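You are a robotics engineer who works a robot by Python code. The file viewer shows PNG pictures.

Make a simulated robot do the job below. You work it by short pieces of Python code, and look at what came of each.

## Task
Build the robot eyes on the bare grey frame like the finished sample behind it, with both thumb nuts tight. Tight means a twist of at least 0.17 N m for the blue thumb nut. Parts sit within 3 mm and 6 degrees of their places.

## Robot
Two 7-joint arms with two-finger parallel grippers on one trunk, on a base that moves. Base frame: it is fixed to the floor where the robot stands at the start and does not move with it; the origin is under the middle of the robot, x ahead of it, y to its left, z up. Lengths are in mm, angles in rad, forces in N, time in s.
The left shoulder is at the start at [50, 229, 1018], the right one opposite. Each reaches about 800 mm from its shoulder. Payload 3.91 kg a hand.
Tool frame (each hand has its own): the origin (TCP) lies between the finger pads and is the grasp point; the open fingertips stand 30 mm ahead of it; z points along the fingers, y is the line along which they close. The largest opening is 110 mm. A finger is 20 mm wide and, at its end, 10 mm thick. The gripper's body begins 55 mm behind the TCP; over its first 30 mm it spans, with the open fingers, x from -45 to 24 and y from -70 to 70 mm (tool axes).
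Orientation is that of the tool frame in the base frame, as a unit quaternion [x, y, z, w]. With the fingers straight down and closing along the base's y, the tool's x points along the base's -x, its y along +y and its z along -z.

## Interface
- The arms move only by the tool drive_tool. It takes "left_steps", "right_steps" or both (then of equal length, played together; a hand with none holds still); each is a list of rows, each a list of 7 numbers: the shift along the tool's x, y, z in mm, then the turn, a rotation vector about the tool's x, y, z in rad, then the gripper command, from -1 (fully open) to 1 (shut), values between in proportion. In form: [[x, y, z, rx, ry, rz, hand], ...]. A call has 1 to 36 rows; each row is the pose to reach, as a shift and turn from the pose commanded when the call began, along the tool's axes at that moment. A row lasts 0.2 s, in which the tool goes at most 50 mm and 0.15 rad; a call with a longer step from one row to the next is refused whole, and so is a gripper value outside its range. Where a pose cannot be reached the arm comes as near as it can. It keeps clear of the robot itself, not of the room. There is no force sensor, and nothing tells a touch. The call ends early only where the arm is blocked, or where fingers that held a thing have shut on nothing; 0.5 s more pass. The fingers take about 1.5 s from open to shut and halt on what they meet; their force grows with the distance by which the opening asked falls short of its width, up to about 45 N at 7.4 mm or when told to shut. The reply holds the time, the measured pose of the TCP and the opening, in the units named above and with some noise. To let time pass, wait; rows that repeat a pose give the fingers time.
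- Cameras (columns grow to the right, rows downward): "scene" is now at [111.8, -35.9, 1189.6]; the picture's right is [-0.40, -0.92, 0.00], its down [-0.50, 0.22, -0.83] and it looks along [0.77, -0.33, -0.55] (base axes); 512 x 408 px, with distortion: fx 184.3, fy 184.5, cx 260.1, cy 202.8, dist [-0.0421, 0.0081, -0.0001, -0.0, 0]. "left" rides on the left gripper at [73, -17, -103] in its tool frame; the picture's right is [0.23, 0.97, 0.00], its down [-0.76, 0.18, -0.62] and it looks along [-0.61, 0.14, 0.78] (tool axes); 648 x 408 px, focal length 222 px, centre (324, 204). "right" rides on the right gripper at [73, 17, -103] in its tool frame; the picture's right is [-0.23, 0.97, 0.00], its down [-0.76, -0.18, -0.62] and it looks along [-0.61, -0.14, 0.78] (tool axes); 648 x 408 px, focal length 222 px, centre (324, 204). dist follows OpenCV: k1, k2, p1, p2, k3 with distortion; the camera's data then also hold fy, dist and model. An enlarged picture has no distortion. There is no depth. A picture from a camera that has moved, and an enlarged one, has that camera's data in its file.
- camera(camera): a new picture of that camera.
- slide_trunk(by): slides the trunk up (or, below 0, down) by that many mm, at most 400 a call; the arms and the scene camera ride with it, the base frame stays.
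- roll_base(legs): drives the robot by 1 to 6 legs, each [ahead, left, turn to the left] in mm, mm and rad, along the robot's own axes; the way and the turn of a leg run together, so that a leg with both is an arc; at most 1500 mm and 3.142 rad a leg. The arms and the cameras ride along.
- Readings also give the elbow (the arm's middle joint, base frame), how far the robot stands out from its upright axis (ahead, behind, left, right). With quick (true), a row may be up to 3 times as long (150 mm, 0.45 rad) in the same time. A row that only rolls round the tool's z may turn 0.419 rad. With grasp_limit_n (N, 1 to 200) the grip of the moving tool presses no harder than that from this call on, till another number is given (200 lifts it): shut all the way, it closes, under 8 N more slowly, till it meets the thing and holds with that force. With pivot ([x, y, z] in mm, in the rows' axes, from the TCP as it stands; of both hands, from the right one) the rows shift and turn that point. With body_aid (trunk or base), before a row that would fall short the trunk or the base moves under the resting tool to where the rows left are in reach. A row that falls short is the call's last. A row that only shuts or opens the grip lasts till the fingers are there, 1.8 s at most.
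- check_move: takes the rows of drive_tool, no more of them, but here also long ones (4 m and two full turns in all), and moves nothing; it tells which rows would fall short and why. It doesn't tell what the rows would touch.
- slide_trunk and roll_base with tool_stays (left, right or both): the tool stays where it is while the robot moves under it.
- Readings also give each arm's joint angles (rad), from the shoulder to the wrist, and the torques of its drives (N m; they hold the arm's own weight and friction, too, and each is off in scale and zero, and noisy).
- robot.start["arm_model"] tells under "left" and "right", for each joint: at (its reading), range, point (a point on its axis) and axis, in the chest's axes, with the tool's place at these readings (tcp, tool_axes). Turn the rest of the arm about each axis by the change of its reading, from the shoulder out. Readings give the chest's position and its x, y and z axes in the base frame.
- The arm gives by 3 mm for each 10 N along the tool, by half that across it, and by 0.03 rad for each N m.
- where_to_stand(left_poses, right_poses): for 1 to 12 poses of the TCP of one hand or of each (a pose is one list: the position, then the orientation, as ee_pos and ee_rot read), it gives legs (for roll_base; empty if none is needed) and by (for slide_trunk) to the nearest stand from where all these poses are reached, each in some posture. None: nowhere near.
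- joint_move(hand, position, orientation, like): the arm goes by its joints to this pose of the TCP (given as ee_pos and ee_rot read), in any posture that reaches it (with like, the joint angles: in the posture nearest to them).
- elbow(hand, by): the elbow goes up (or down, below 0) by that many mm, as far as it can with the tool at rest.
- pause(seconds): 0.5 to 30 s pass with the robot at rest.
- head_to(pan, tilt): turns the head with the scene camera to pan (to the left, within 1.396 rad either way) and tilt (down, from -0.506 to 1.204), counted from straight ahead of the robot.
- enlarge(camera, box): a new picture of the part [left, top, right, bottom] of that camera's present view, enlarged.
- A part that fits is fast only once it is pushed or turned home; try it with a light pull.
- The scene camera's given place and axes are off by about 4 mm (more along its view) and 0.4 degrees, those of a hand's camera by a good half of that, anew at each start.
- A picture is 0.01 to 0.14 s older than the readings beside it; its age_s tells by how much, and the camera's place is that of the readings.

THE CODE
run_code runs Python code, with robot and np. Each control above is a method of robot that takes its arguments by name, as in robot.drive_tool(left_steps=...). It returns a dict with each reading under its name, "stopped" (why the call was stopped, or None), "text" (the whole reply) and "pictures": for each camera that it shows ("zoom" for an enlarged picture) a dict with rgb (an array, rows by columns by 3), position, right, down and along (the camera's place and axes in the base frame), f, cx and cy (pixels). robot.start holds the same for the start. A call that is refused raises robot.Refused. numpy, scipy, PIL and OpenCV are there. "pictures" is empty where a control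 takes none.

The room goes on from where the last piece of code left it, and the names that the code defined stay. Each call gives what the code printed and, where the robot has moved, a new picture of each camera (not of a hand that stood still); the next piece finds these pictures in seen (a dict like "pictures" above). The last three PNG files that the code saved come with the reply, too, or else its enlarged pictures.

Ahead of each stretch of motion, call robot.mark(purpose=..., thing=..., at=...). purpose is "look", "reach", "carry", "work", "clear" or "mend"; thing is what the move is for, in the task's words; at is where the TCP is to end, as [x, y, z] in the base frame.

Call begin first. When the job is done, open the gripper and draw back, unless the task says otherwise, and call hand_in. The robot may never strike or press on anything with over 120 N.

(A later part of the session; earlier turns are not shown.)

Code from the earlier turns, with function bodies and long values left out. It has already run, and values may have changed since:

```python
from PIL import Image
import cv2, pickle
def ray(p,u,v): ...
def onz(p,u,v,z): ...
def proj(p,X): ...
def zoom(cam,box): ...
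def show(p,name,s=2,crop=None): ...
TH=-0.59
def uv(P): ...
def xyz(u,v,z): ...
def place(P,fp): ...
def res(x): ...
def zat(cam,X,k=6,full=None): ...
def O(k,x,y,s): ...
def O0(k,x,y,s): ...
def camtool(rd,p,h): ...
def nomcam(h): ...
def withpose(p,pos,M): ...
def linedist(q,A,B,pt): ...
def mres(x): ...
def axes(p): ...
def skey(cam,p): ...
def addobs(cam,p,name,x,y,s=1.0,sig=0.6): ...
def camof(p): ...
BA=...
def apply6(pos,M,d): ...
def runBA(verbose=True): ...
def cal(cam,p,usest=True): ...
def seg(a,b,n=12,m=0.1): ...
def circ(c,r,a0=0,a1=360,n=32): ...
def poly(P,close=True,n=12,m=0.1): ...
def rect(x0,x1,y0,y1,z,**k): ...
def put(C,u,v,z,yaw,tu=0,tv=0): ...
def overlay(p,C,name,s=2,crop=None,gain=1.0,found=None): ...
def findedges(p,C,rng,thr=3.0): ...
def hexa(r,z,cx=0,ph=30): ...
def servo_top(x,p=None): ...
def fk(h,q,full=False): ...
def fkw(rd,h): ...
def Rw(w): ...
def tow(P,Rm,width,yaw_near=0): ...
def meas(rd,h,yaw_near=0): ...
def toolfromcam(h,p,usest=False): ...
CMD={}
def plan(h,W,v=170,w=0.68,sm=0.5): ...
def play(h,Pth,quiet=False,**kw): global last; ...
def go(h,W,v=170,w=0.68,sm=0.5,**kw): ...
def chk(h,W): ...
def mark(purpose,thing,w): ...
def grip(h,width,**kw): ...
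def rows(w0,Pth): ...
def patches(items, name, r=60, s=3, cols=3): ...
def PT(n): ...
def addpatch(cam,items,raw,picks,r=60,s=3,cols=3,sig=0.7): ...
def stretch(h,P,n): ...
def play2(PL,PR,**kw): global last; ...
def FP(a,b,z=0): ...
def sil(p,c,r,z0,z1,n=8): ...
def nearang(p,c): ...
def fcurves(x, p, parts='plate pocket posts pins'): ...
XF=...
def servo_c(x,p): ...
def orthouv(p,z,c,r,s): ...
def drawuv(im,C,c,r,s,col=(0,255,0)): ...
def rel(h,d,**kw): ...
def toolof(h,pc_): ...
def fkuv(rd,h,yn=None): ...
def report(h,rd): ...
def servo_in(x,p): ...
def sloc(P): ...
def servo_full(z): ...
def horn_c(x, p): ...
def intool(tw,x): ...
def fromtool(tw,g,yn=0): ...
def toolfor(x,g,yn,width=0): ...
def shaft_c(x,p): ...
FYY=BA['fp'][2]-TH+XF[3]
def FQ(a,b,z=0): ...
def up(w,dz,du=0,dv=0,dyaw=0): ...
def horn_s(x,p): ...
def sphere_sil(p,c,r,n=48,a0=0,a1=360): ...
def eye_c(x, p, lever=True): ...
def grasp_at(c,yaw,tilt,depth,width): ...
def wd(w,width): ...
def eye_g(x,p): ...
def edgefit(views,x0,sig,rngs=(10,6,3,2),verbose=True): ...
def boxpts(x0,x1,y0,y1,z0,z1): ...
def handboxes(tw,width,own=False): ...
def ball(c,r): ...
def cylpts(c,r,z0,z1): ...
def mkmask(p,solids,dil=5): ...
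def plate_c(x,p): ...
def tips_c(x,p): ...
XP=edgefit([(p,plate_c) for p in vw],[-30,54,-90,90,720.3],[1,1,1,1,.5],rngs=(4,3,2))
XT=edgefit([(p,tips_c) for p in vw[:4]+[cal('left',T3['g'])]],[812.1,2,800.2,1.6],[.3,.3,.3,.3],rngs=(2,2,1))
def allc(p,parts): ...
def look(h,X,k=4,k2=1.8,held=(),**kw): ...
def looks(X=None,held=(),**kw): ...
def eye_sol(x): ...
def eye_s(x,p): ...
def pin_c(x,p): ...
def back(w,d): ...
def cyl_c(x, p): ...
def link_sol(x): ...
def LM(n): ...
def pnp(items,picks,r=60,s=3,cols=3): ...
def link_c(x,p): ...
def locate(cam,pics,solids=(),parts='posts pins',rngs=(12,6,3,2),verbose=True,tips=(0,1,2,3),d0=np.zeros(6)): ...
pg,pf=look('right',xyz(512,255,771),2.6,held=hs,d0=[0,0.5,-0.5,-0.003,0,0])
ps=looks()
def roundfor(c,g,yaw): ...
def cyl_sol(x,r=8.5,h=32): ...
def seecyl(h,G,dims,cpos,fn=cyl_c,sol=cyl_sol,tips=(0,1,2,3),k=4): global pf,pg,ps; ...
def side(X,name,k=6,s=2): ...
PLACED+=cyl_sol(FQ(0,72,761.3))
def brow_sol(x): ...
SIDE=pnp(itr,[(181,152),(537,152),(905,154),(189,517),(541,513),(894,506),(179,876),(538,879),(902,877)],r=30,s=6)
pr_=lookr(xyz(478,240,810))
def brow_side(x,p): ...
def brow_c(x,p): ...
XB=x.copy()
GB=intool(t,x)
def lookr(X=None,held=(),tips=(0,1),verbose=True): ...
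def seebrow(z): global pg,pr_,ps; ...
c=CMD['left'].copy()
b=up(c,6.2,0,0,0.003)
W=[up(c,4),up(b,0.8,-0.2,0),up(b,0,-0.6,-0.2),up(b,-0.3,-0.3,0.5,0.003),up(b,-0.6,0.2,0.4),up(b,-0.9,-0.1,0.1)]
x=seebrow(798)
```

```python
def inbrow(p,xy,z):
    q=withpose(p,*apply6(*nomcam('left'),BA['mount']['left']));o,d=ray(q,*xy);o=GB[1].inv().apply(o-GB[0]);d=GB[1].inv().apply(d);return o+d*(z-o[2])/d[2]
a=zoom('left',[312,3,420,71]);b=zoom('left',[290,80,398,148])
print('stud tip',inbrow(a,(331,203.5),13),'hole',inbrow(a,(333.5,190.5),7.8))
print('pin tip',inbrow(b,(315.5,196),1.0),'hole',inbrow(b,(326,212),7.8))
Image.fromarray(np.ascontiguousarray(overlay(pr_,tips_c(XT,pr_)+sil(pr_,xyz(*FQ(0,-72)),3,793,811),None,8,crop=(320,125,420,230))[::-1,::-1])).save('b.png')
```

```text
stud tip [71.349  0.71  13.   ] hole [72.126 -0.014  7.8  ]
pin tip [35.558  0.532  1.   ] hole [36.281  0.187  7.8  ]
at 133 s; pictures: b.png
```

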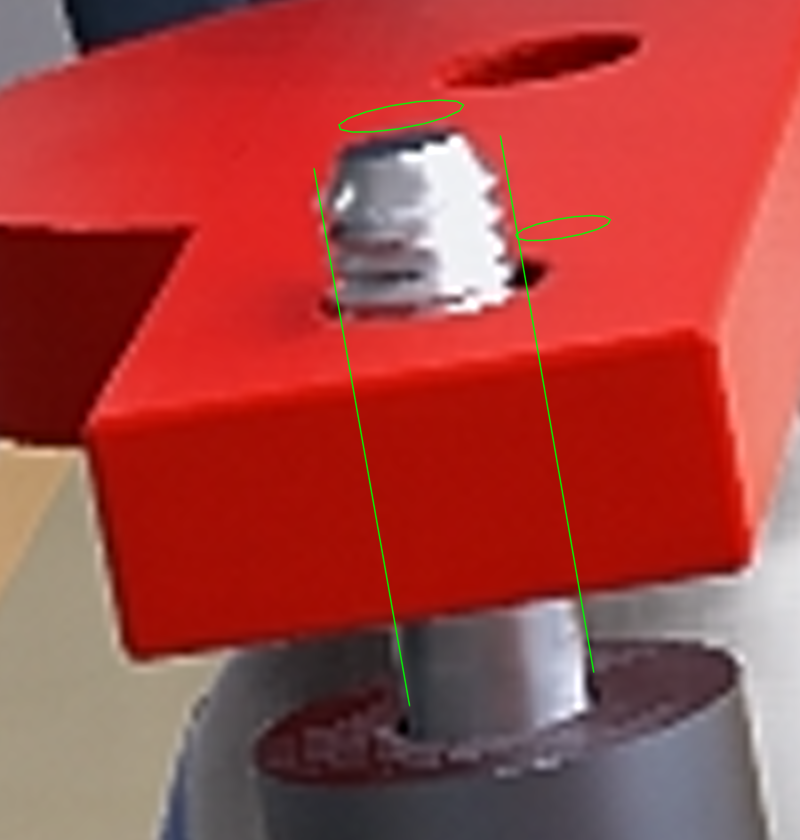

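```python
c=CMD['left'].copy()
W=[up(c,0.9,-0.25,-0.3),up(c,0.9,-0.5,-0.6),up(c,0.8,-0.75,-0.95),up(c,0.6,-1.0,-1.3)]
rd=play('left',np.array(W))
x=seebrow(798)
```

```text
left t 134.1 cmd [472.028 256.81  829.441  -1.563   0.      0.002   0.   ] 
  ee-cmd [ 0.202  0.405  0.159  0.001 -0.001  0.006] fk-cmd [0.421 0.544 1.53  0.002 0.001 0.003] width 18.9
  q [1.508, 0.363, -1.499, 2.011, 1.534, -1.639, 0.028] tau [8.82, -0.83, 4.8, -0.24, 0.39, -0.08, -0.18] elbow [ 456.  557. 1000.] chest [228.6, 109.4, 1018.0] stopped None
fit [ 0.133 -0.188 -0.602  0.    -0.     0.001] inl 111 / 115 med 0.27
fit [-0.14  -0.626  0.17   0.     0.    -0.   ] inl 132 / 215 med 0.72
fit [473.111 259.348 796.927   1.582   0.01   -0.     83.835   9.912   7.797   3.433   3.54 ] inl 121 / 163 med 0.39
target [473.304 259.567 798.   ] 1.5780723789979207
at 134 s; pictures: scene, a.png, c.png, b.png
```

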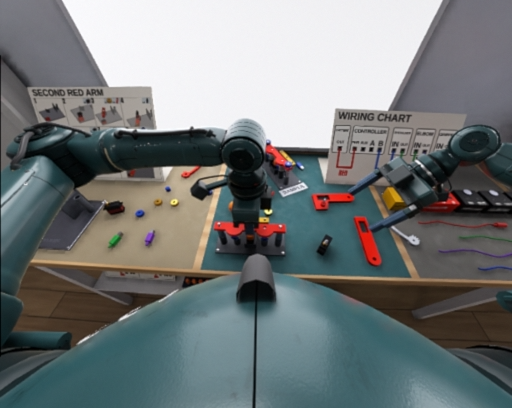

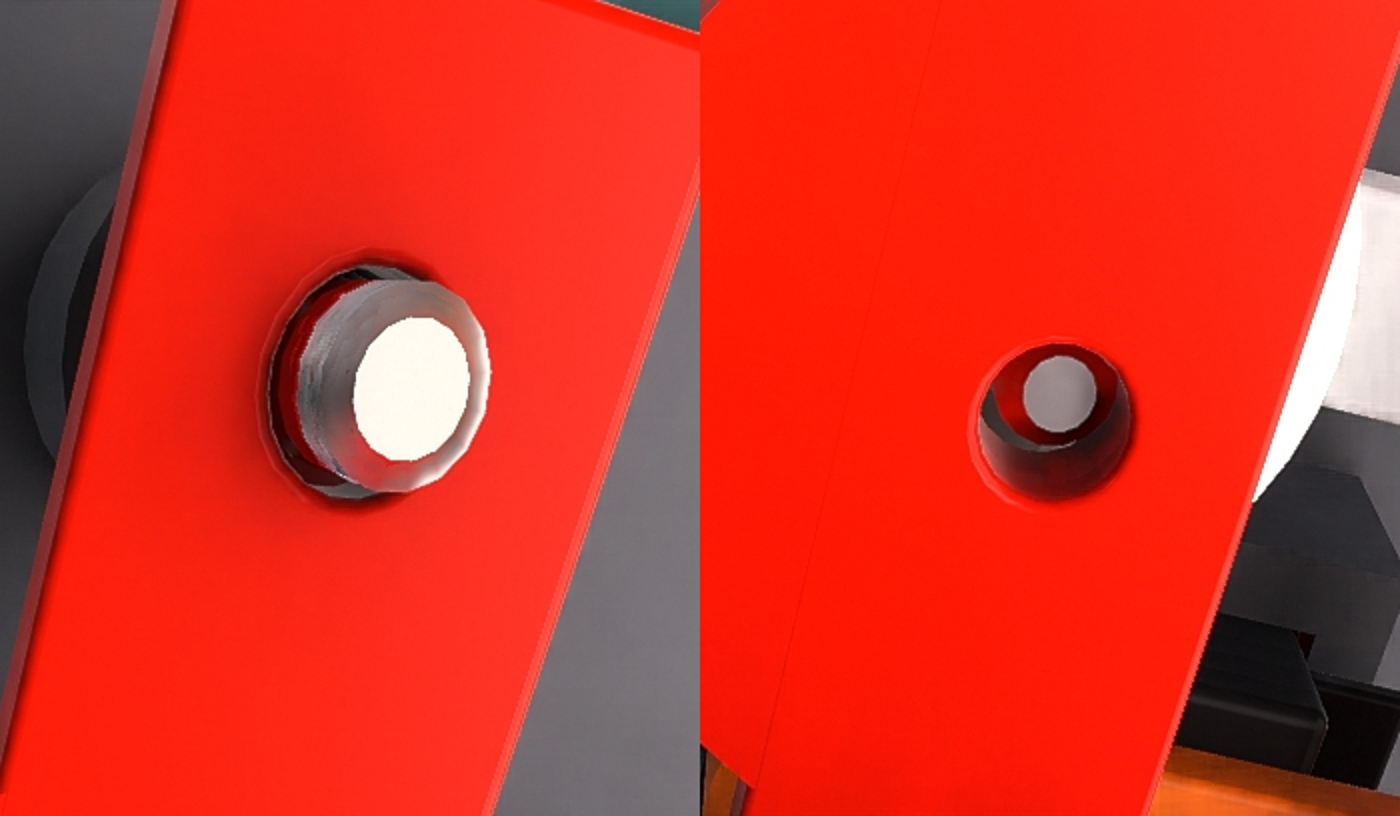

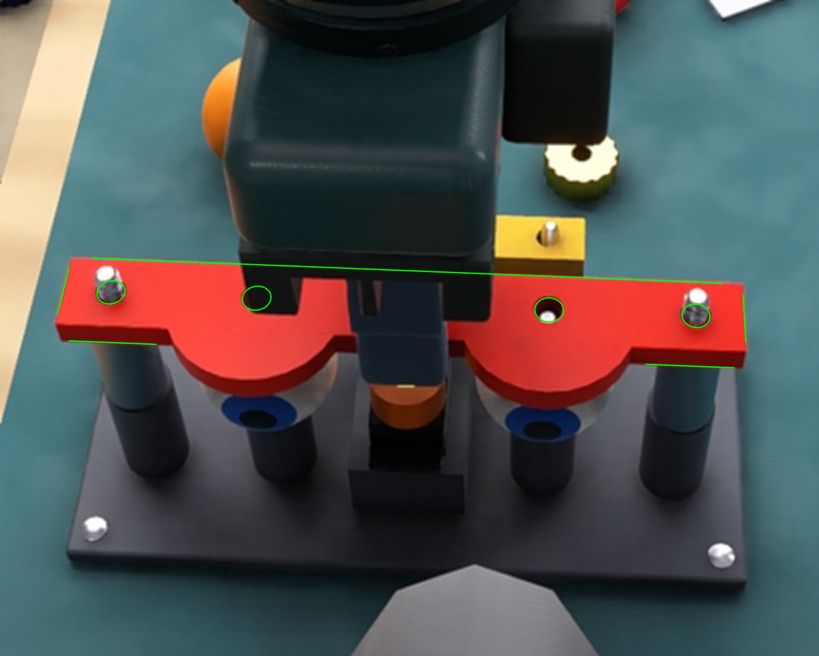

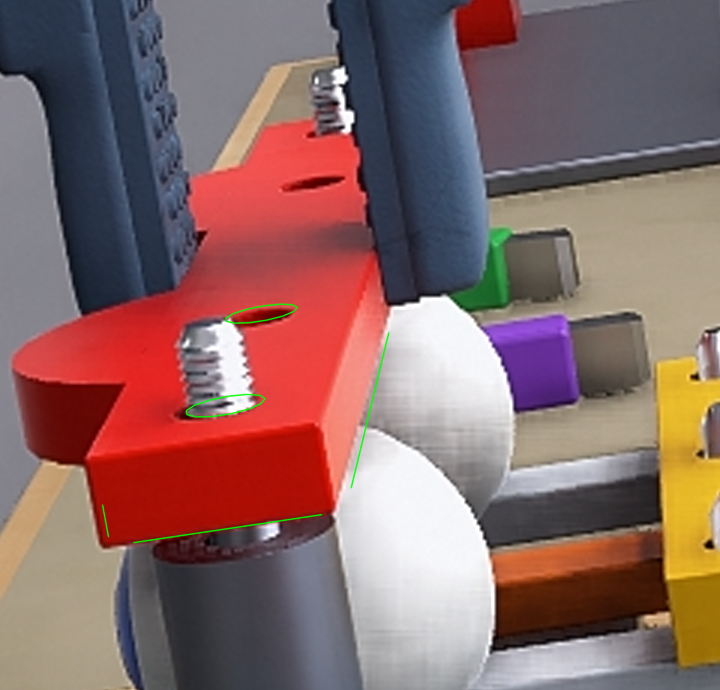

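```python
rd=rel('left',[0.4,0.4,-6.5,-0.002],v=12,sm=0.2)
x=seebrow(793)
```

```text
left t 135.2 cmd [472.428 257.21  822.941  -1.565   0.      0.002   0.   ] 
  ee-cmd [-0.335 -0.688  2.459  0.003 -0.     0.003] fk-cmd [ 0.72  -0.091  4.226  0.004  0.001  0.002] width 18.9
  q [1.501, 0.361, -1.506, 2.005, 1.525, -1.634, 0.023] tau [7.26, -0.97, 4.05, -1.29, 0.01, 0.76, -0.17] elbow [456. 558. 998.] chest [228.3, 109.9, 1018.2] stopped None
fit [ 0.101 -0.15  -0.506  0.    -0.     0.001] inl 108 / 114 med 0.26
fit [ 0.088 -0.565  0.604  0.     0.    -0.001] inl 131 / 212 med 0.62
fit [473.328 259.015 793.068   1.58    0.008   0.     83.835   9.912   7.797   3.433   3.54 ] inl 126 / 161 med 0.46
target [473.304 259.567 793.   ] 1.5780723789979207
at 135 s; pictures: scene, left, a.png, c.png, b.png
```

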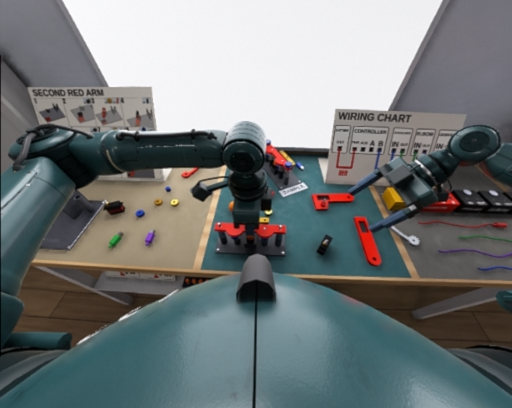

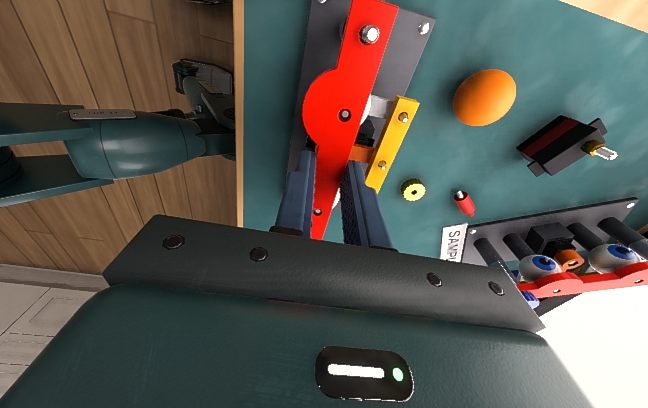

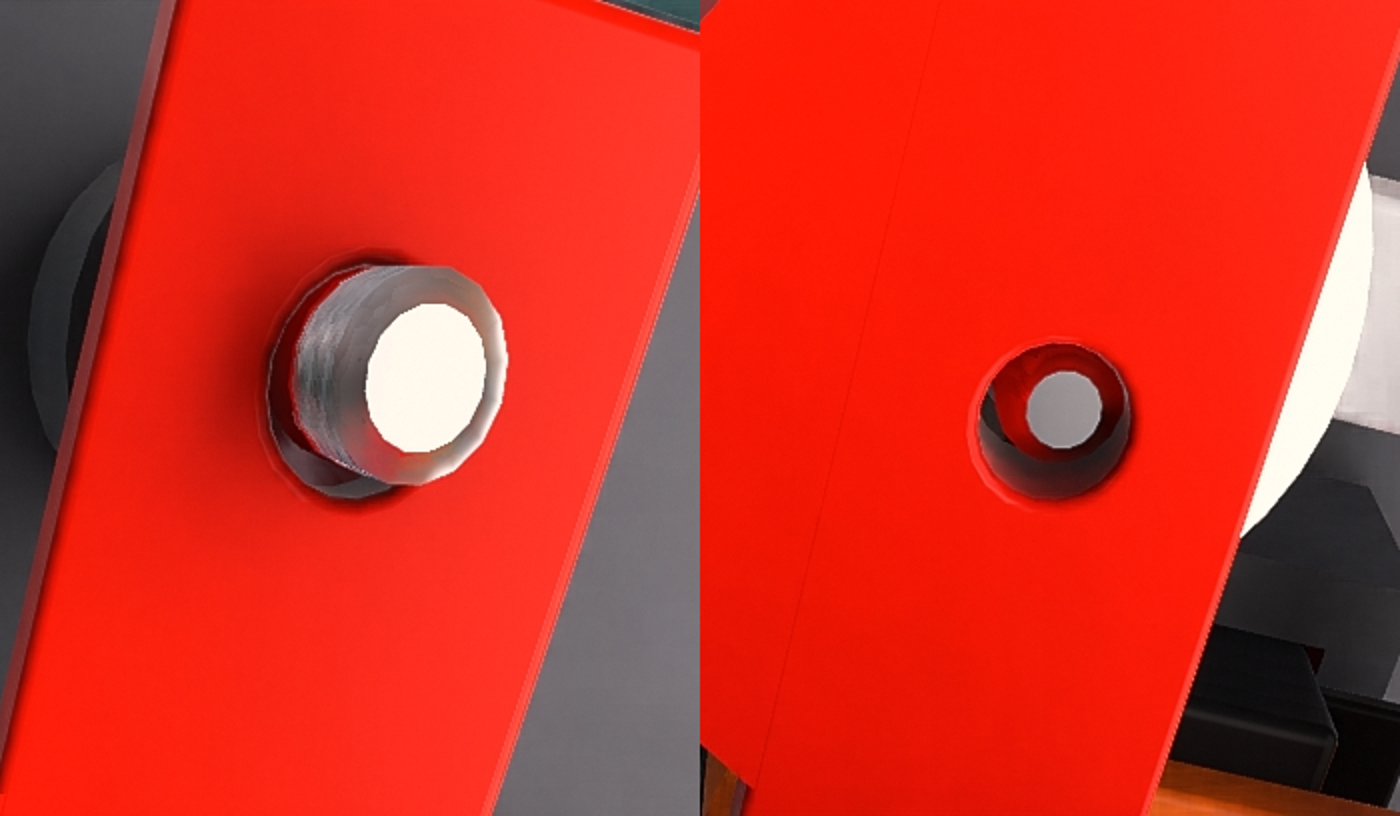

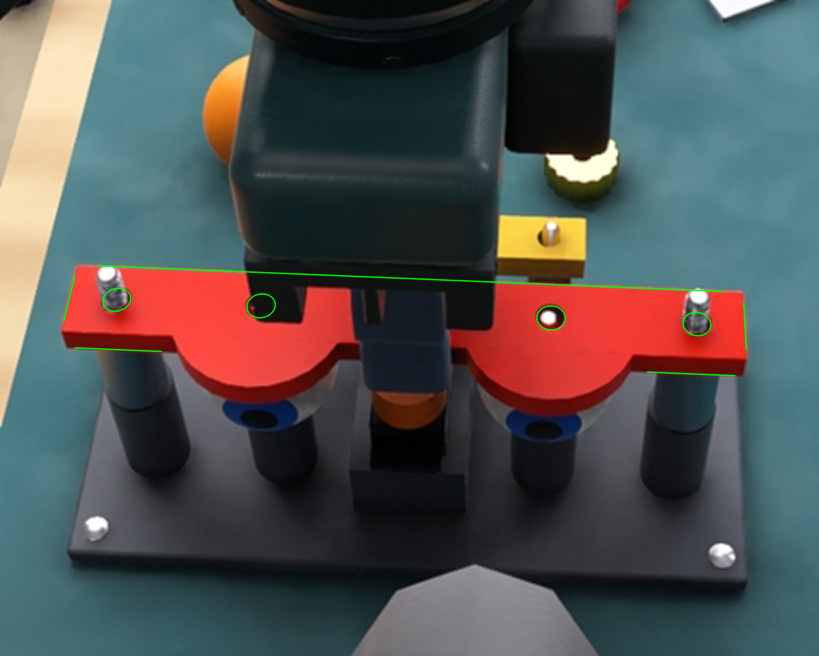

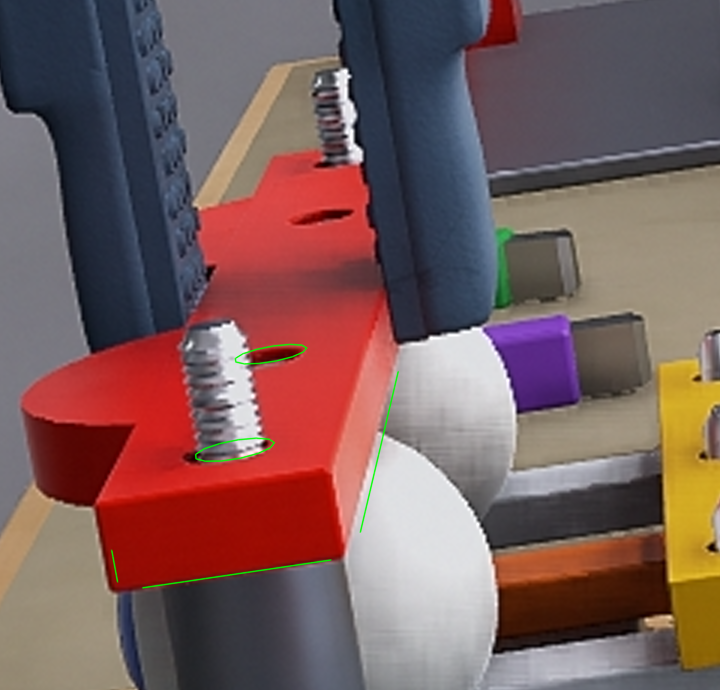

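```python
c=CMD['left'].copy()
mark('clear','red brow',up(c,45))
rd=go('left',[wd(up(c,1.8,0.3,0.5),32),wd(up(c,2.3,0.3,0.5),32)],v=[10,2],sm=0.2)
assert rd['left_grip_width']>28
PLACED+=brow_sol([*FQ(0,0,793),FYY+np.pi/2])
c=CMD['left'].copy();n1=uv(PT('nut1'));gn=np.array([n1[0],n1[1],752.5,1.05,0,0,38])
tn=np.array([*FQ(0,-72,846),1.05,0,0,0])
chk('left',[up(c,45),up(gn,70),gn,up(gn,110),up(tn,15),tn,up(tn,-10,0,0,-5.5)])
mark('reach','blue thumb nut',gn)
rd=go('left',[up(c,30),up(c,48,18,15,0.3),up(gn,80,-10,-9,-0.2),up(gn,24)],v=[110,160,200,90],w=0.73)
full=robot.camera(camera='left')['pictures']['left'];pe=cal('left',zat('left',xyz(n1[0],n1[1],728),6,full));te=toolof('left',pe)
def nut_c(x,p):
    # u,v,z,yaw,tu,tv,r,h,hole r
    c=xyz(x[0],x[1],0);na=nearang(p,c)-np.degrees(TH+x[3])
    return put([circ([0,0,x[7]],x[6],n=70),circ([0,0,x[7]],x[8],n=40),circ([0,0,0],x[6],na-65,na+65,30)],*x[:6])
XN=edgefit([(pe,nut_c)],[n1[0],n1[1],720,0,0,0,11.7,10.5,3.1],[2,2,0.5,0,0,0,1,1,.5],rngs=(12,6,4,3));print(te,XN[:2]-te[:2])
overlay(pe,nut_c(XN,pe),'a.png',1.5)
x=None;ps=looks(xyz(478,260,790),tips=(0,1));show(ps,'b.png',1.5);side(xyz(480,260,800),'c.png',s=1.5)
```

```text
left t 136.7 cmd [472.728 257.71  825.241  -1.565   0.      0.002  32.   ] 
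  ee-cmd [-0.497 -1.216  0.159  0.001  0.001  0.   ] fk-cmd [ 0.475 -0.848  2.224  0.001  0.001  0.   ] width 33.2
  q [1.501, 0.361, -1.504, 2.005, 1.527, -1.635, 0.021] tau [9.33, -0.71, 4.54, -0.83, -0.02, -0.05, -0.11] elbow [456. 558. 998.] chest [228.5, 109.6, 1018.0] stopped None
14 every row is in reach
left t 141.9 cmd [654.134 416.393 776.5     1.05    0.      0.     38.   ] 
  ee-cmd [-0.227  1.216  0.6    0.002 -0.007 -0.003] fk-cmd [ 0.575  0.399  2.205  0.001 -0.005 -0.003] width 36.1
  q [1.44, 0.567, -1.524, 1.401, 1.47, -1.525, 1.829] tau [11.51, -0.2, 5.26, -1.1, 0.12, -0.13, -0.1] elbow [429. 612. 982.] chest [228.4, 109.6, 1017.9] stopped None
fit [654.064 415.932 719.987   0.      0.      0.     11.145  10.867   3.296] inl 84 / 140 med 0.72
[653.85  416.881 777.049   1.051  -0.006  -0.002   0.   ] [ 0.214 -0.949]
fit [ 0.218  0.381 -0.364  0.001 -0.     0.001] inl 145 / 146 med 0.24
at 142 s; pictures: scene, left, a.png, b.png, c.png
```

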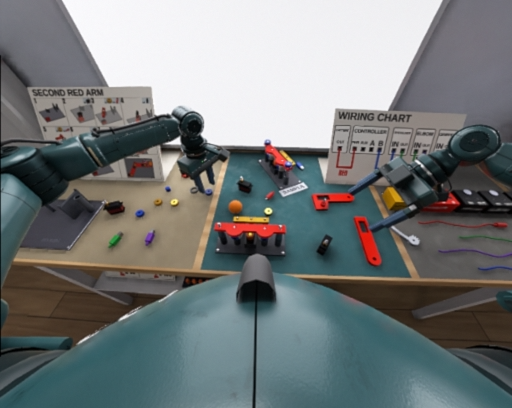

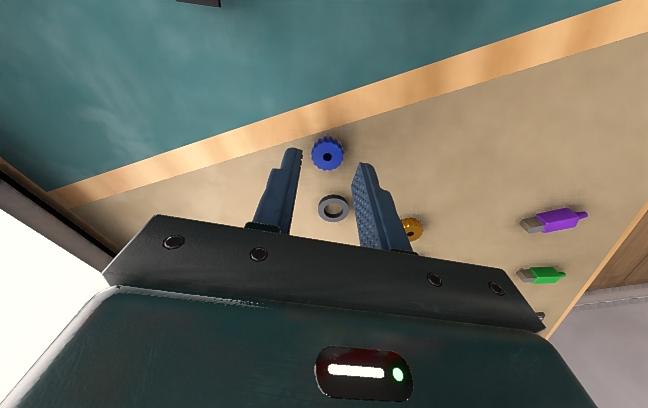

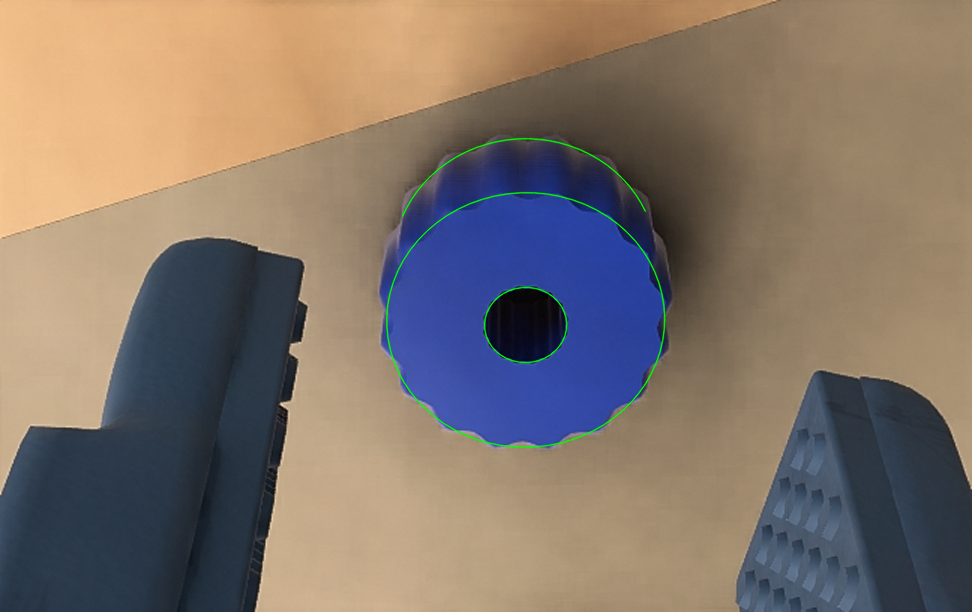

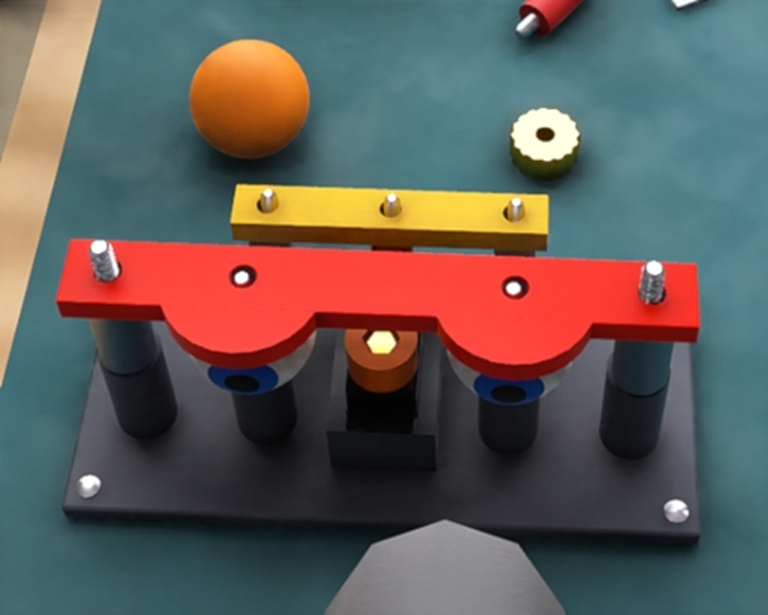

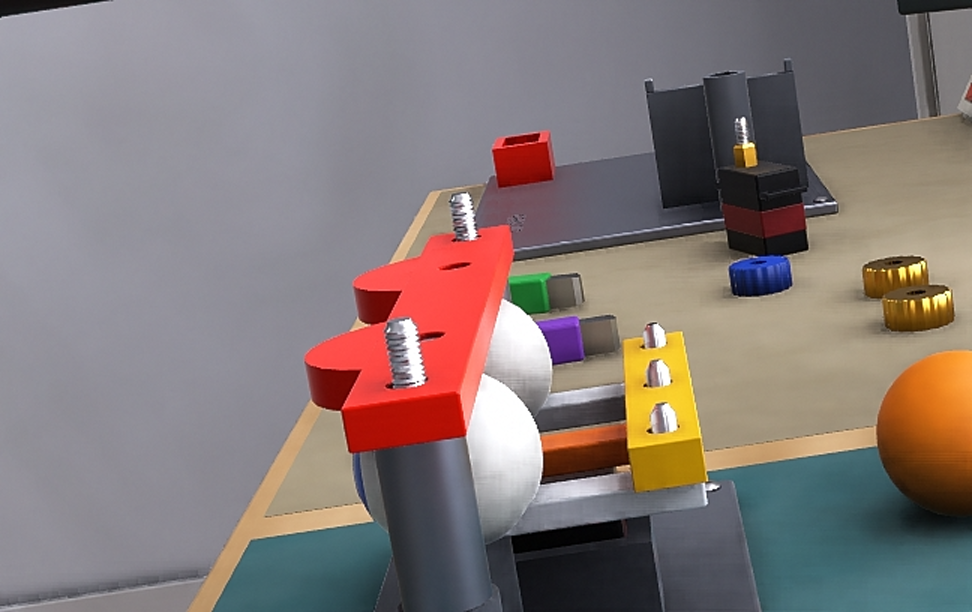

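```python
REFS=dict(ps=ps,pr=zat('right',xyz(478,240,800)))
rd=rel('left',[0.0,-0.8,-24.0,0,0.002,0.001],v=45,sm=0.4)
def nutinhand(x0,mask=True,free=(2,2,0.7,0,0,0)):
    full=robot.camera(camera='left')['pictures']['left'];pe=cal('left',zoom('left',[274,138,382,206]));te=toolof('left',pe)
    pe['_mask']=mkmask(pe,handboxes(te,last['left_grip_width'],True),1)
    x=edgefit([(pe,nut_c)],np.r_[te[:2],x0[2],0,0,0,11.2,11,3.3],list(free)+[0,0,0],rngs=(18,10,6,4,3));G=intool(te,x);print(te,'in tool',G[0])
    overlay(pe,nut_c(x,pe),'a.png',1.3);return x,G
XN,GN=nutinhand(XN)
```

```text
left t 143.3 cmd [654.134 415.593 752.5     1.05    0.002   0.001  38.   ] 
  ee-cmd [ 0.163  1.435  0.    -0.    -0.001  0.003] fk-cmd [ 0.284  1.249  0.916 -0.001  0.     0.003] width 36.1
  q [1.398, 0.555, -1.538, 1.382, 1.436, -1.491, 1.824] tau [11.77, 0.0, 5.0, -0.6, 0.0, 0.08, -0.16] elbow [427. 613. 972.] chest [228.5, 109.6, 1017.9] stopped None
fit [653.853 416.405 719.404   0.      0.      0.     11.2    11.      3.3  ] inl 70 / 137 med 0.95
[653.701 416.744 752.642   1.049   0.003   0.003   0.   ] in tool [ 0.301 -0.413 33.236]
at 143 s; pictures: scene, left, a.png
```

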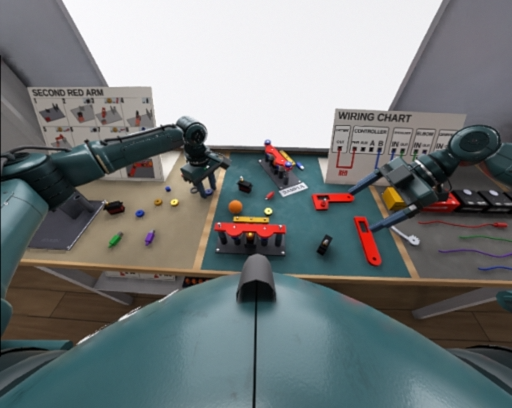

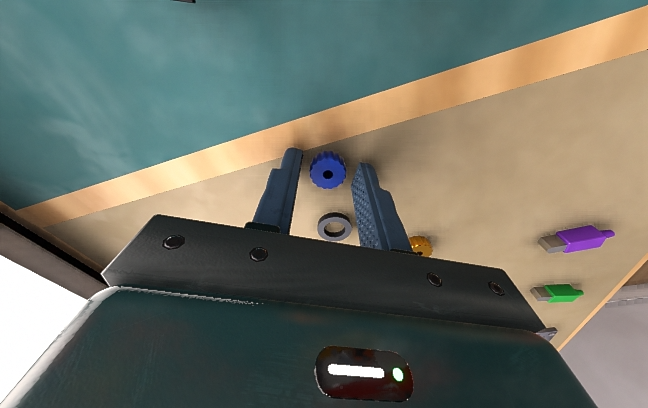

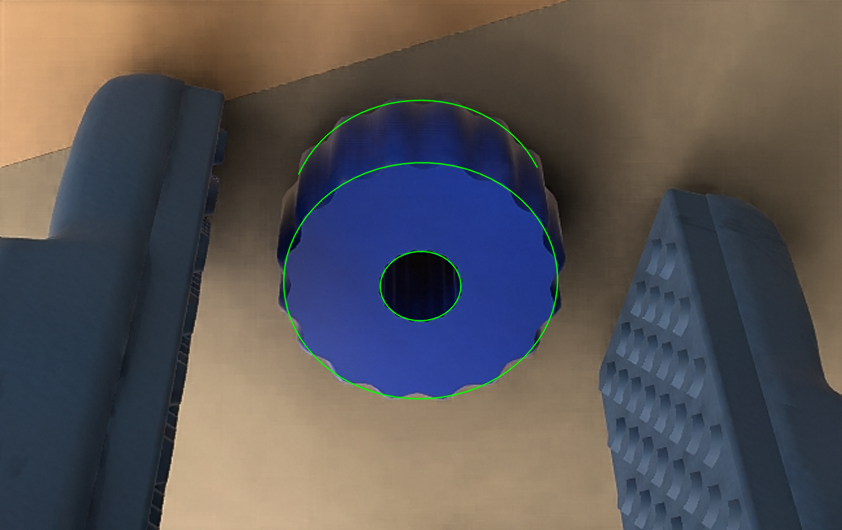

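```python
pe=cal('left',zoom('left',[274,138,382,206]))
F,N,ok=findedges(pe,put([circ([0,0,11],11.2,0,359,360)],*XN[:6]),8)
P=np.array([uv(onz(pe,a,b,XN[2]+11)) for a,b in F])[:,:2]-XN[:2];rr_=np.linalg.norm(P,axis=1);aa=np.arctan2(P[:,1],P[:,0])
sp_=[abs(np.mean((rr_-rr_.mean())*np.exp(-1j*k*aa))) for k in range(1,30)];K=int(np.argmax(sp_))+1;cc=np.mean((rr_-rr_.mean())*np.exp(1j*K*aa));print(K,2*abs(cc),np.angle(cc)/K,np.percentile(rr_,[3,50,97]))
def wavy(r,a,z,a0,a1,n):
    t=np.radians(np.linspace(a0,a1,n));q=r+a*np.cos(K*t);return np.c_[q*np.cos(t),q*np.sin(t),0*t+z]
def nut_c(x,p):
    c=xyz(x[0],x[1],0);na=nearang(p,c)-np.degrees(TH+x[3])
    return put([wavy(x[6],x[9],x[7],0,358,150),circ([0,0,x[7]],x[8],n=40),wavy(x[6],x[9],0,na-55,na+55,45)],*x[:6])
pe['_mask']=None
XN=edgefit([(pe,nut_c)],np.r_[XN[:3],np.angle(cc)/K,0,0,11.2,11,3.3,0.3],[1,1,0,.1,0,0,.3,.5,.2,.1],rngs=(5,3,2));ND=XN[6:].copy()
def nutinhand(x0,free=(2,2,1,0.2,0,0),name='a.png'):
    pe=cal('left',zoom('left',[274,138,382,206]));te=toolof('left',pe)
    pe['_mask']=mkmask(pe,handboxes(te,last['left_grip_width'],True),1)
    x=edgefit([(pe,nut_c)],np.r_[te[:2],x0[2],0,0,0,ND[:3],0],[2,2,1,0,0,0,0,0,0,0],rngs=(20,10,6),verbose=False)
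    F,N,ok=findedges(pe,put([circ([0,0,ND[1]],ND[0],0,359,360)],*x[:6]),8);ok&=pe['_mask'][np.clip(F[:,1].astype(int),0,407),np.clip(F[:,0].astype(int),0,647)]==0
    P=np.array([uv(onz(pe,a,b,x[2]+ND[1])) for a,b in F[ok]])[:,:2]-x[:2];rr_=np.linalg.norm(P,axis=1);aa=np.arctan2(P[:,1],P[:,0])
    x[3]=np.angle(np.mean((rr_-rr_.mean())*np.exp(1j*K*aa)))/K;x[9]=ND[3]
    x=edgefit([(pe,nut_c)],x,list(free)+[0,0,0,0],rngs=(5,3,2));G=intool(te,x);print(te,'in tool',G[0],'phase in tool',(x[3]-te[3])%(2*np.pi/K))
    overlay(pe,nut_c(x,pe),name,1.3);return x,G
rd=grip('left',0,grasp_limit_n=15)
XN,GN=nutinhand(XN,(2,2,.3,.2,.02,.02))
```

```text
16 0.28979288510735673 -0.10952267446147784 [10.641 11.094 11.575]
fit [653.787 416.153 719.404  -0.111   0.      0.     10.949  11.409   3.308   0.342] inl 215 / 235 med 0.22
left t 144.5 cmd [654.134 415.593 752.5     1.05    0.002   0.001   0.   ] 
  ee-cmd [ 0.163  1.435 -0.2   -0.002 -0.001  0.003] fk-cmd [ 0.284  1.249  0.916 -0.001  0.     0.003] width 23.0
  q [1.398, 0.555, -1.538, 1.382, 1.436, -1.491, 1.824] tau [11.37, 0.21, 5.01, -0.71, -0.02, -0.06, -0.13] elbow [427. 613. 972.] chest [228.5, 109.6, 1017.9] stopped None
fit [653.394 416.222 719.485  -0.112  -0.003  -0.001  10.949  11.409   3.308   0.342] inl 166 / 181 med 0.24
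[653.665 416.809 752.533   1.049   0.002   0.003   0.   ] in tool [ 0.724 -0.165 33.047] phase in tool 0.017758507052440198
at 145 s; pictures: scene, left, a.png
```

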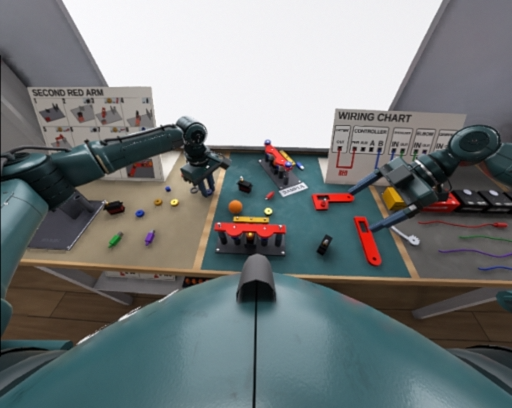

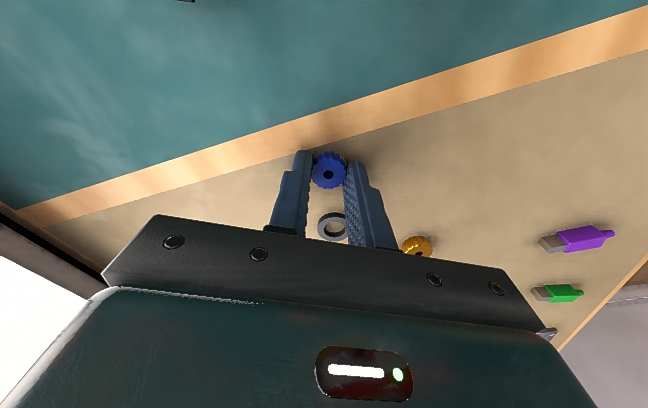

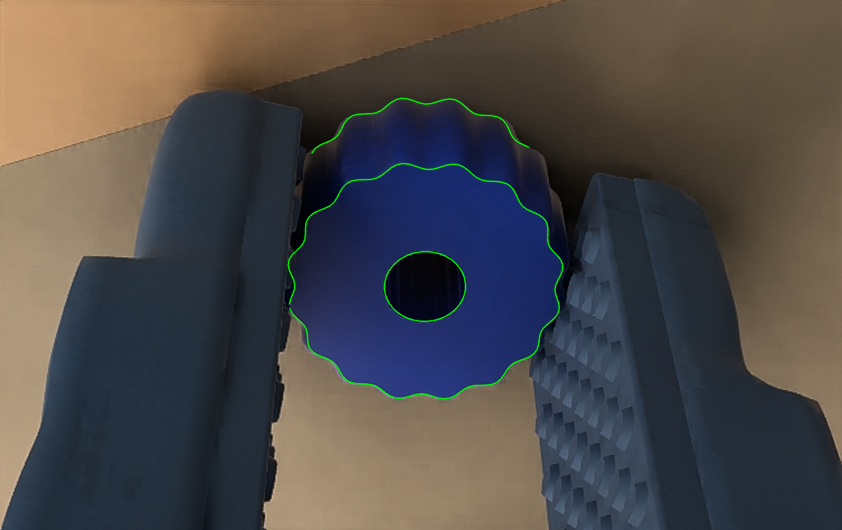

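```python
XN[4:6]=0;GN=intool(toolof('left',cal('left',zoom('left',[274,138,382,206]))),XN)
tw=roundfor(FQ(0,-72,817),GN,1.05);print(tw)
c=CMD['left'].copy()
mark('carry','blue thumb nut',up(tw,-6))
rd=go('left',[up(c,50),up(c,116,-32,-40),up(tw,20,7,9),up(tw,11),tw],v=[110,170,200,70,30])
def nut_sol(x): return [cylpts(x,11.8,x[2],x[2]+11.4)]
def nut_s(x,p):
    c=xyz(x[0],x[1],0);na=nearang(p,c)-np.degrees(TH+x[3])
    return put([wavy(x[6],x[9],x[7],0,355,70),circ([0,0,x[7]],x[8],n=16),wavy(x[6],x[9],0,na-70,na+70,30)],*x[:6])
def nut_side(x,p):
    c=xyz(x[0],x[1],0);na=nearang(p,c)-np.degrees(TH+x[3])
    return put([circ([0,0,x[7]],11.1,n=40),circ([0,0,0],11.1,na-75,na+75,20)],*x[:6])+sil(p,c,11.35,x[2]+1,x[2]+10)
REFR=zat('right',xyz(478,240,800));BOXR=None
def sideview():
    # side camera: keep the pose found on landmarks, and take out small shifts by matching the still lower part of the frame
    p=zoom('right',BOXR);g=lambda a:cv2.cvtColor(a,cv2.COLOR_RGB2GRAY).astype(np.float32)
    x0,y0,x1,y1=ROI;m=cv2.matchTemplate(g(p['rgb'])[y0-12:y1+12,x0-12:x1+12],g(REFIM)[y0:y1,x0:x1],cv2.TM_CCOEFF_NORMED);j,i=np.unravel_index(m.argmax(),m.shape)
    sub=lambda a,b,c:0.5*(a-c)/(a-2*b+c)
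    dx=i-12+sub(*m[j,i-1:i+2]);dy=j-12+sub(*m[j-1:j+2,i]);q=withpose(p,*SIDE);q['cx']+=dx+OFF[0];q['cy']+=dy+OFF[1];return q
BOXR=[292,160,400,228];p=zoom('right',BOXR);REFIM=p['rgb'];q=withpose(p,*SIDE);cc=proj(q,xyz(*FQ(5,-72,778)));ROI=[int(cc[0])-60,int(cc[1])-75,int(cc[0])+60,int(cc[1])+75];print(ROI)
patches([('tR',q,LM('tR')),('tL',q,LM('tL'))],'c.png',r=30,s=8,cols=2);OFF=[0,0]
hs=nut_sol(FQ(0,-72,817));pg,pf=look('left',xyz(*FQ(0,-72,815)),4,held=hs,tips=(1,));ps=looks(xyz(478,250,800),held=hs,tips=(1,))
x0=fromtool(toolof('left',pg),GN);print('pred',x0,FQ(0,-72))
overlay(pg,nut_c(np.r_[x0,ND],pg)+allc(pg,'posts'),'a.png',1.4);overlay(ps,nut_s(np.r_[x0,ND],ps),'b.png',1.6)
```

```text
[474.097 188.157 850.049   1.05    0.002   0.003   0.   ]
left t 148.0 cmd [474.097 188.157 850.049   1.05    0.002   0.003   0.   ] 
  ee-cmd [ 0.044  0.779  1.451 -0.    -0.002  0.001] fk-cmd [-0.291  1.586  0.61   0.    -0.     0.001] width 23.0
  q [1.553, 0.133, -1.482, 1.822, 1.578, -1.663, 2.683] tau [9.41, -1.11, 5.59, -1.32, 0.02, 0.01, -0.14] elbow [ 471.  490. 1010.] chest [227.4, 110.6, 1017.9] stopped None
[281, 50, 401, 200]
fit [-0.5   -1.139  3.026  0.    -0.002  0.001] inl 87 / 101 med 0.23
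tool [476.038 190.454 848.25    1.046   0.001   0.002   0.   ] vs cmd [ 1.941  2.298 -1.799 -0.004 -0.001 -0.001]
fit [ 0.23   0.201 -0.43   0.001 -0.     0.001] inl 118 / 128 med 0.25
pred [475.781 189.813 815.202  -0.114  -0.002  -0.   ] [473.828 187.569   0.   ]
at 148 s; pictures: scene, left, c.png, a.png, b.png
```

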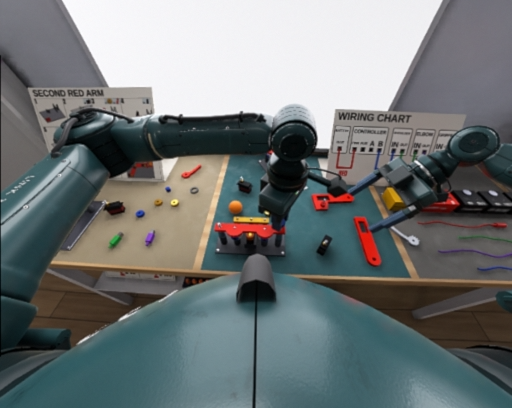

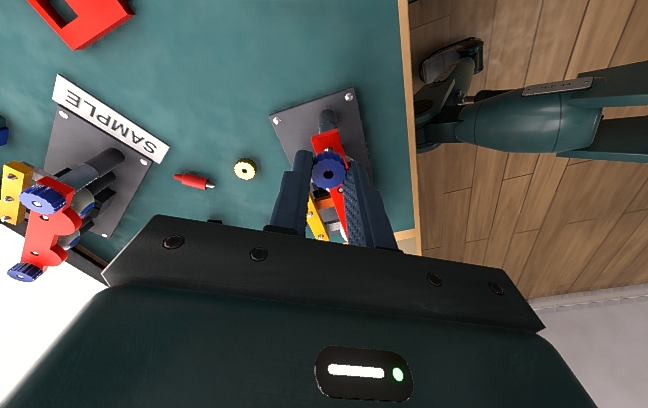

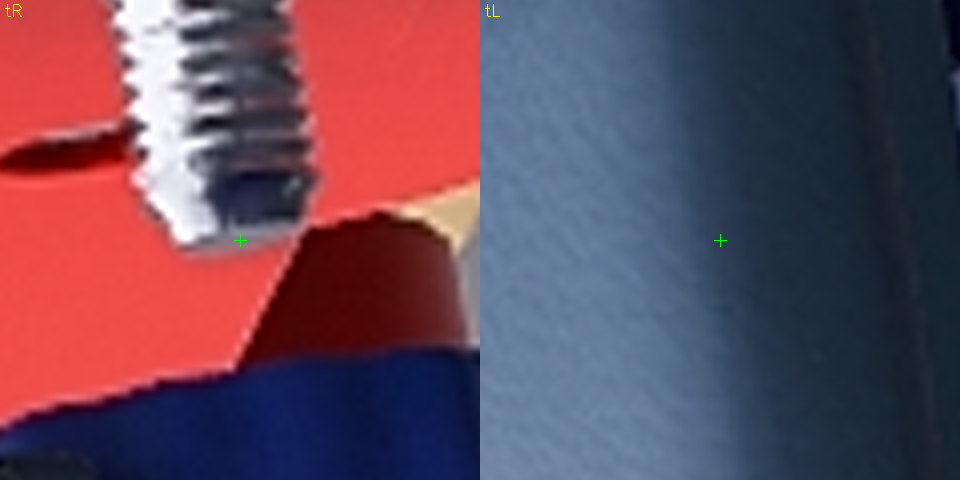

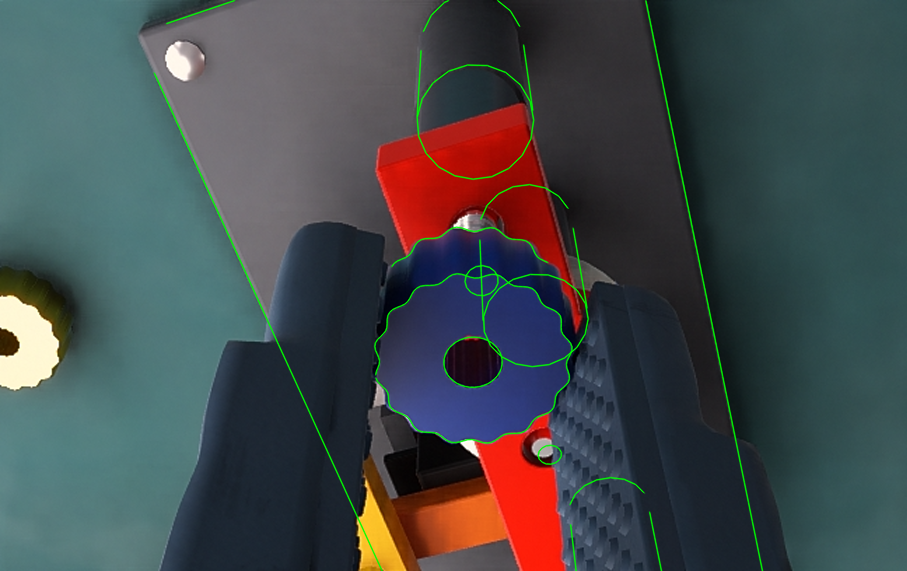

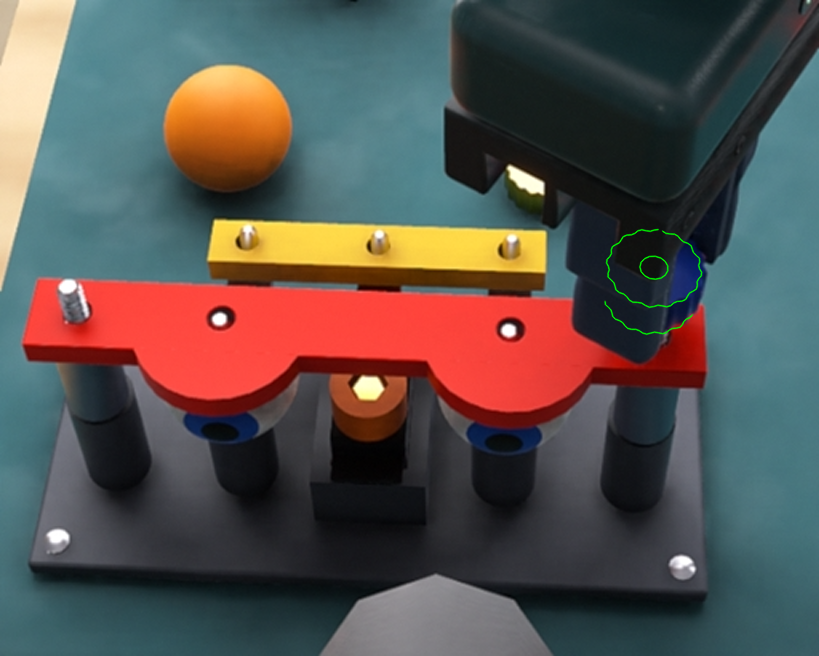

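```python
from scipy.spatial import Delaunay
LMR=dict(sFL=3.4,sFR=3.4,sBL=3.4,sBR=3.4,gold2=3.3,gold=3.3,eR=1.7,eL=1.7,tL=2.0,tR=2.0,sscr=3.4,sv2=2.0)
def blocked(o,X,solids,skip=2.5):
    L=np.linalg.norm(o-X);t=np.arange(skip,L,1.0)[:,None]/L;P=X+(o-X)*t
    return any((Delaunay(S).find_simplex(P)>=0).any() for S in solids)
def locate2(h='left',held=(),names=None,verbose=True,png=None):
    full=robot.camera(camera=h)['pictures'][h];c0=cal(h,full,False);tw=toolof(h,c0);hb=handboxes(tw,last[h+'_grip_width'],True)+list(held)
    pos,M=c0['position'],axes(c0);vw=[];used=[];mk=mkmask(c0,hb,2)
    for n in names or LMR:
        X=LM(n);q=proj(c0,X)
        if (X-pos)@c0['along']<20 or not(8<q[0]<640 and 8<q[1]<260) or mk[int(q[1]),int(q[0])]: continue
        if blocked(pos,X,PLACED,4 if n[0]=='e' else 1.5): continue
        p=cal(h,zat(h,X,6,full),False);p['_mask']=mkmask(p,hb,4)
        def fn(x,p,X=X,n=n):
            p2,M2=apply6(pos,M,x);return [(circ(X,LMR[n],0,350,14 if n[0]=='s' else 24)-p2)@M2@M.T+pos]
        vw.append((p,fn));used.append(n)
    x=edgefit(vw,np.zeros(6),[.8,.8,.8,.0015,.0015,.0015],rngs=(18,10,5,3),verbose=verbose);po=apply6(pos,M,x)
    t=toolof(h,withpose(c0,*po))
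    if verbose: print(used,'tool',t,'vs cmd',(t-CMD[h])[:6])
    if png: patches([(n,withpose(p,*po),LM(n)) for n,(p,f_) in zip(used,vw)],png,r=60,s=2,cols=4)
    return po,t
po,t=locate2(held=hs,png='a.png');x0=fromtool(t,GN);print('pred',x0,FQ(0,-72))
pr_=sideview();OFF=[0,-0.4];pr_=sideview();pr_['_mask']=None
def sidepic(C,name,c=None,s=4):
    c=proj(pr_,xyz(*FQ(0,-72,815))) if c is None else proj(pr_,c)
    im=np.ascontiguousarray(overlay(pr_,C,None,s,crop=(max(c[0]-100,0),max(c[1]-80,0),c[0]+100,c[1]+80))[::-1,::-1])
    if name: Image.fromarray(im).save(name)
    return im
sidepic(nut_side(np.r_[x0,ND],pr_),'b.png');overlay(ps,nut_s(np.r_[x0,ND],ps),'c.png',4,crop=(340,110,480,260))
```

```text
fit [-0.121 -0.08  -0.03  -0.    -0.    -0.001] inl 63 / 66 med 0.47
['sFR', 'sBR', 'gold2', 'sscr'] tool [475.144 189.634 851.333   1.05    0.002   0.002   0.   ] vs cmd [ 1.046  1.477  1.284 -0.    -0.001 -0.001]
pred [474.898 189.006 818.285  -0.111  -0.001  -0.001] [473.828 187.569   0.   ]
at 148 s; pictures: a.png, b.png, c.png
```

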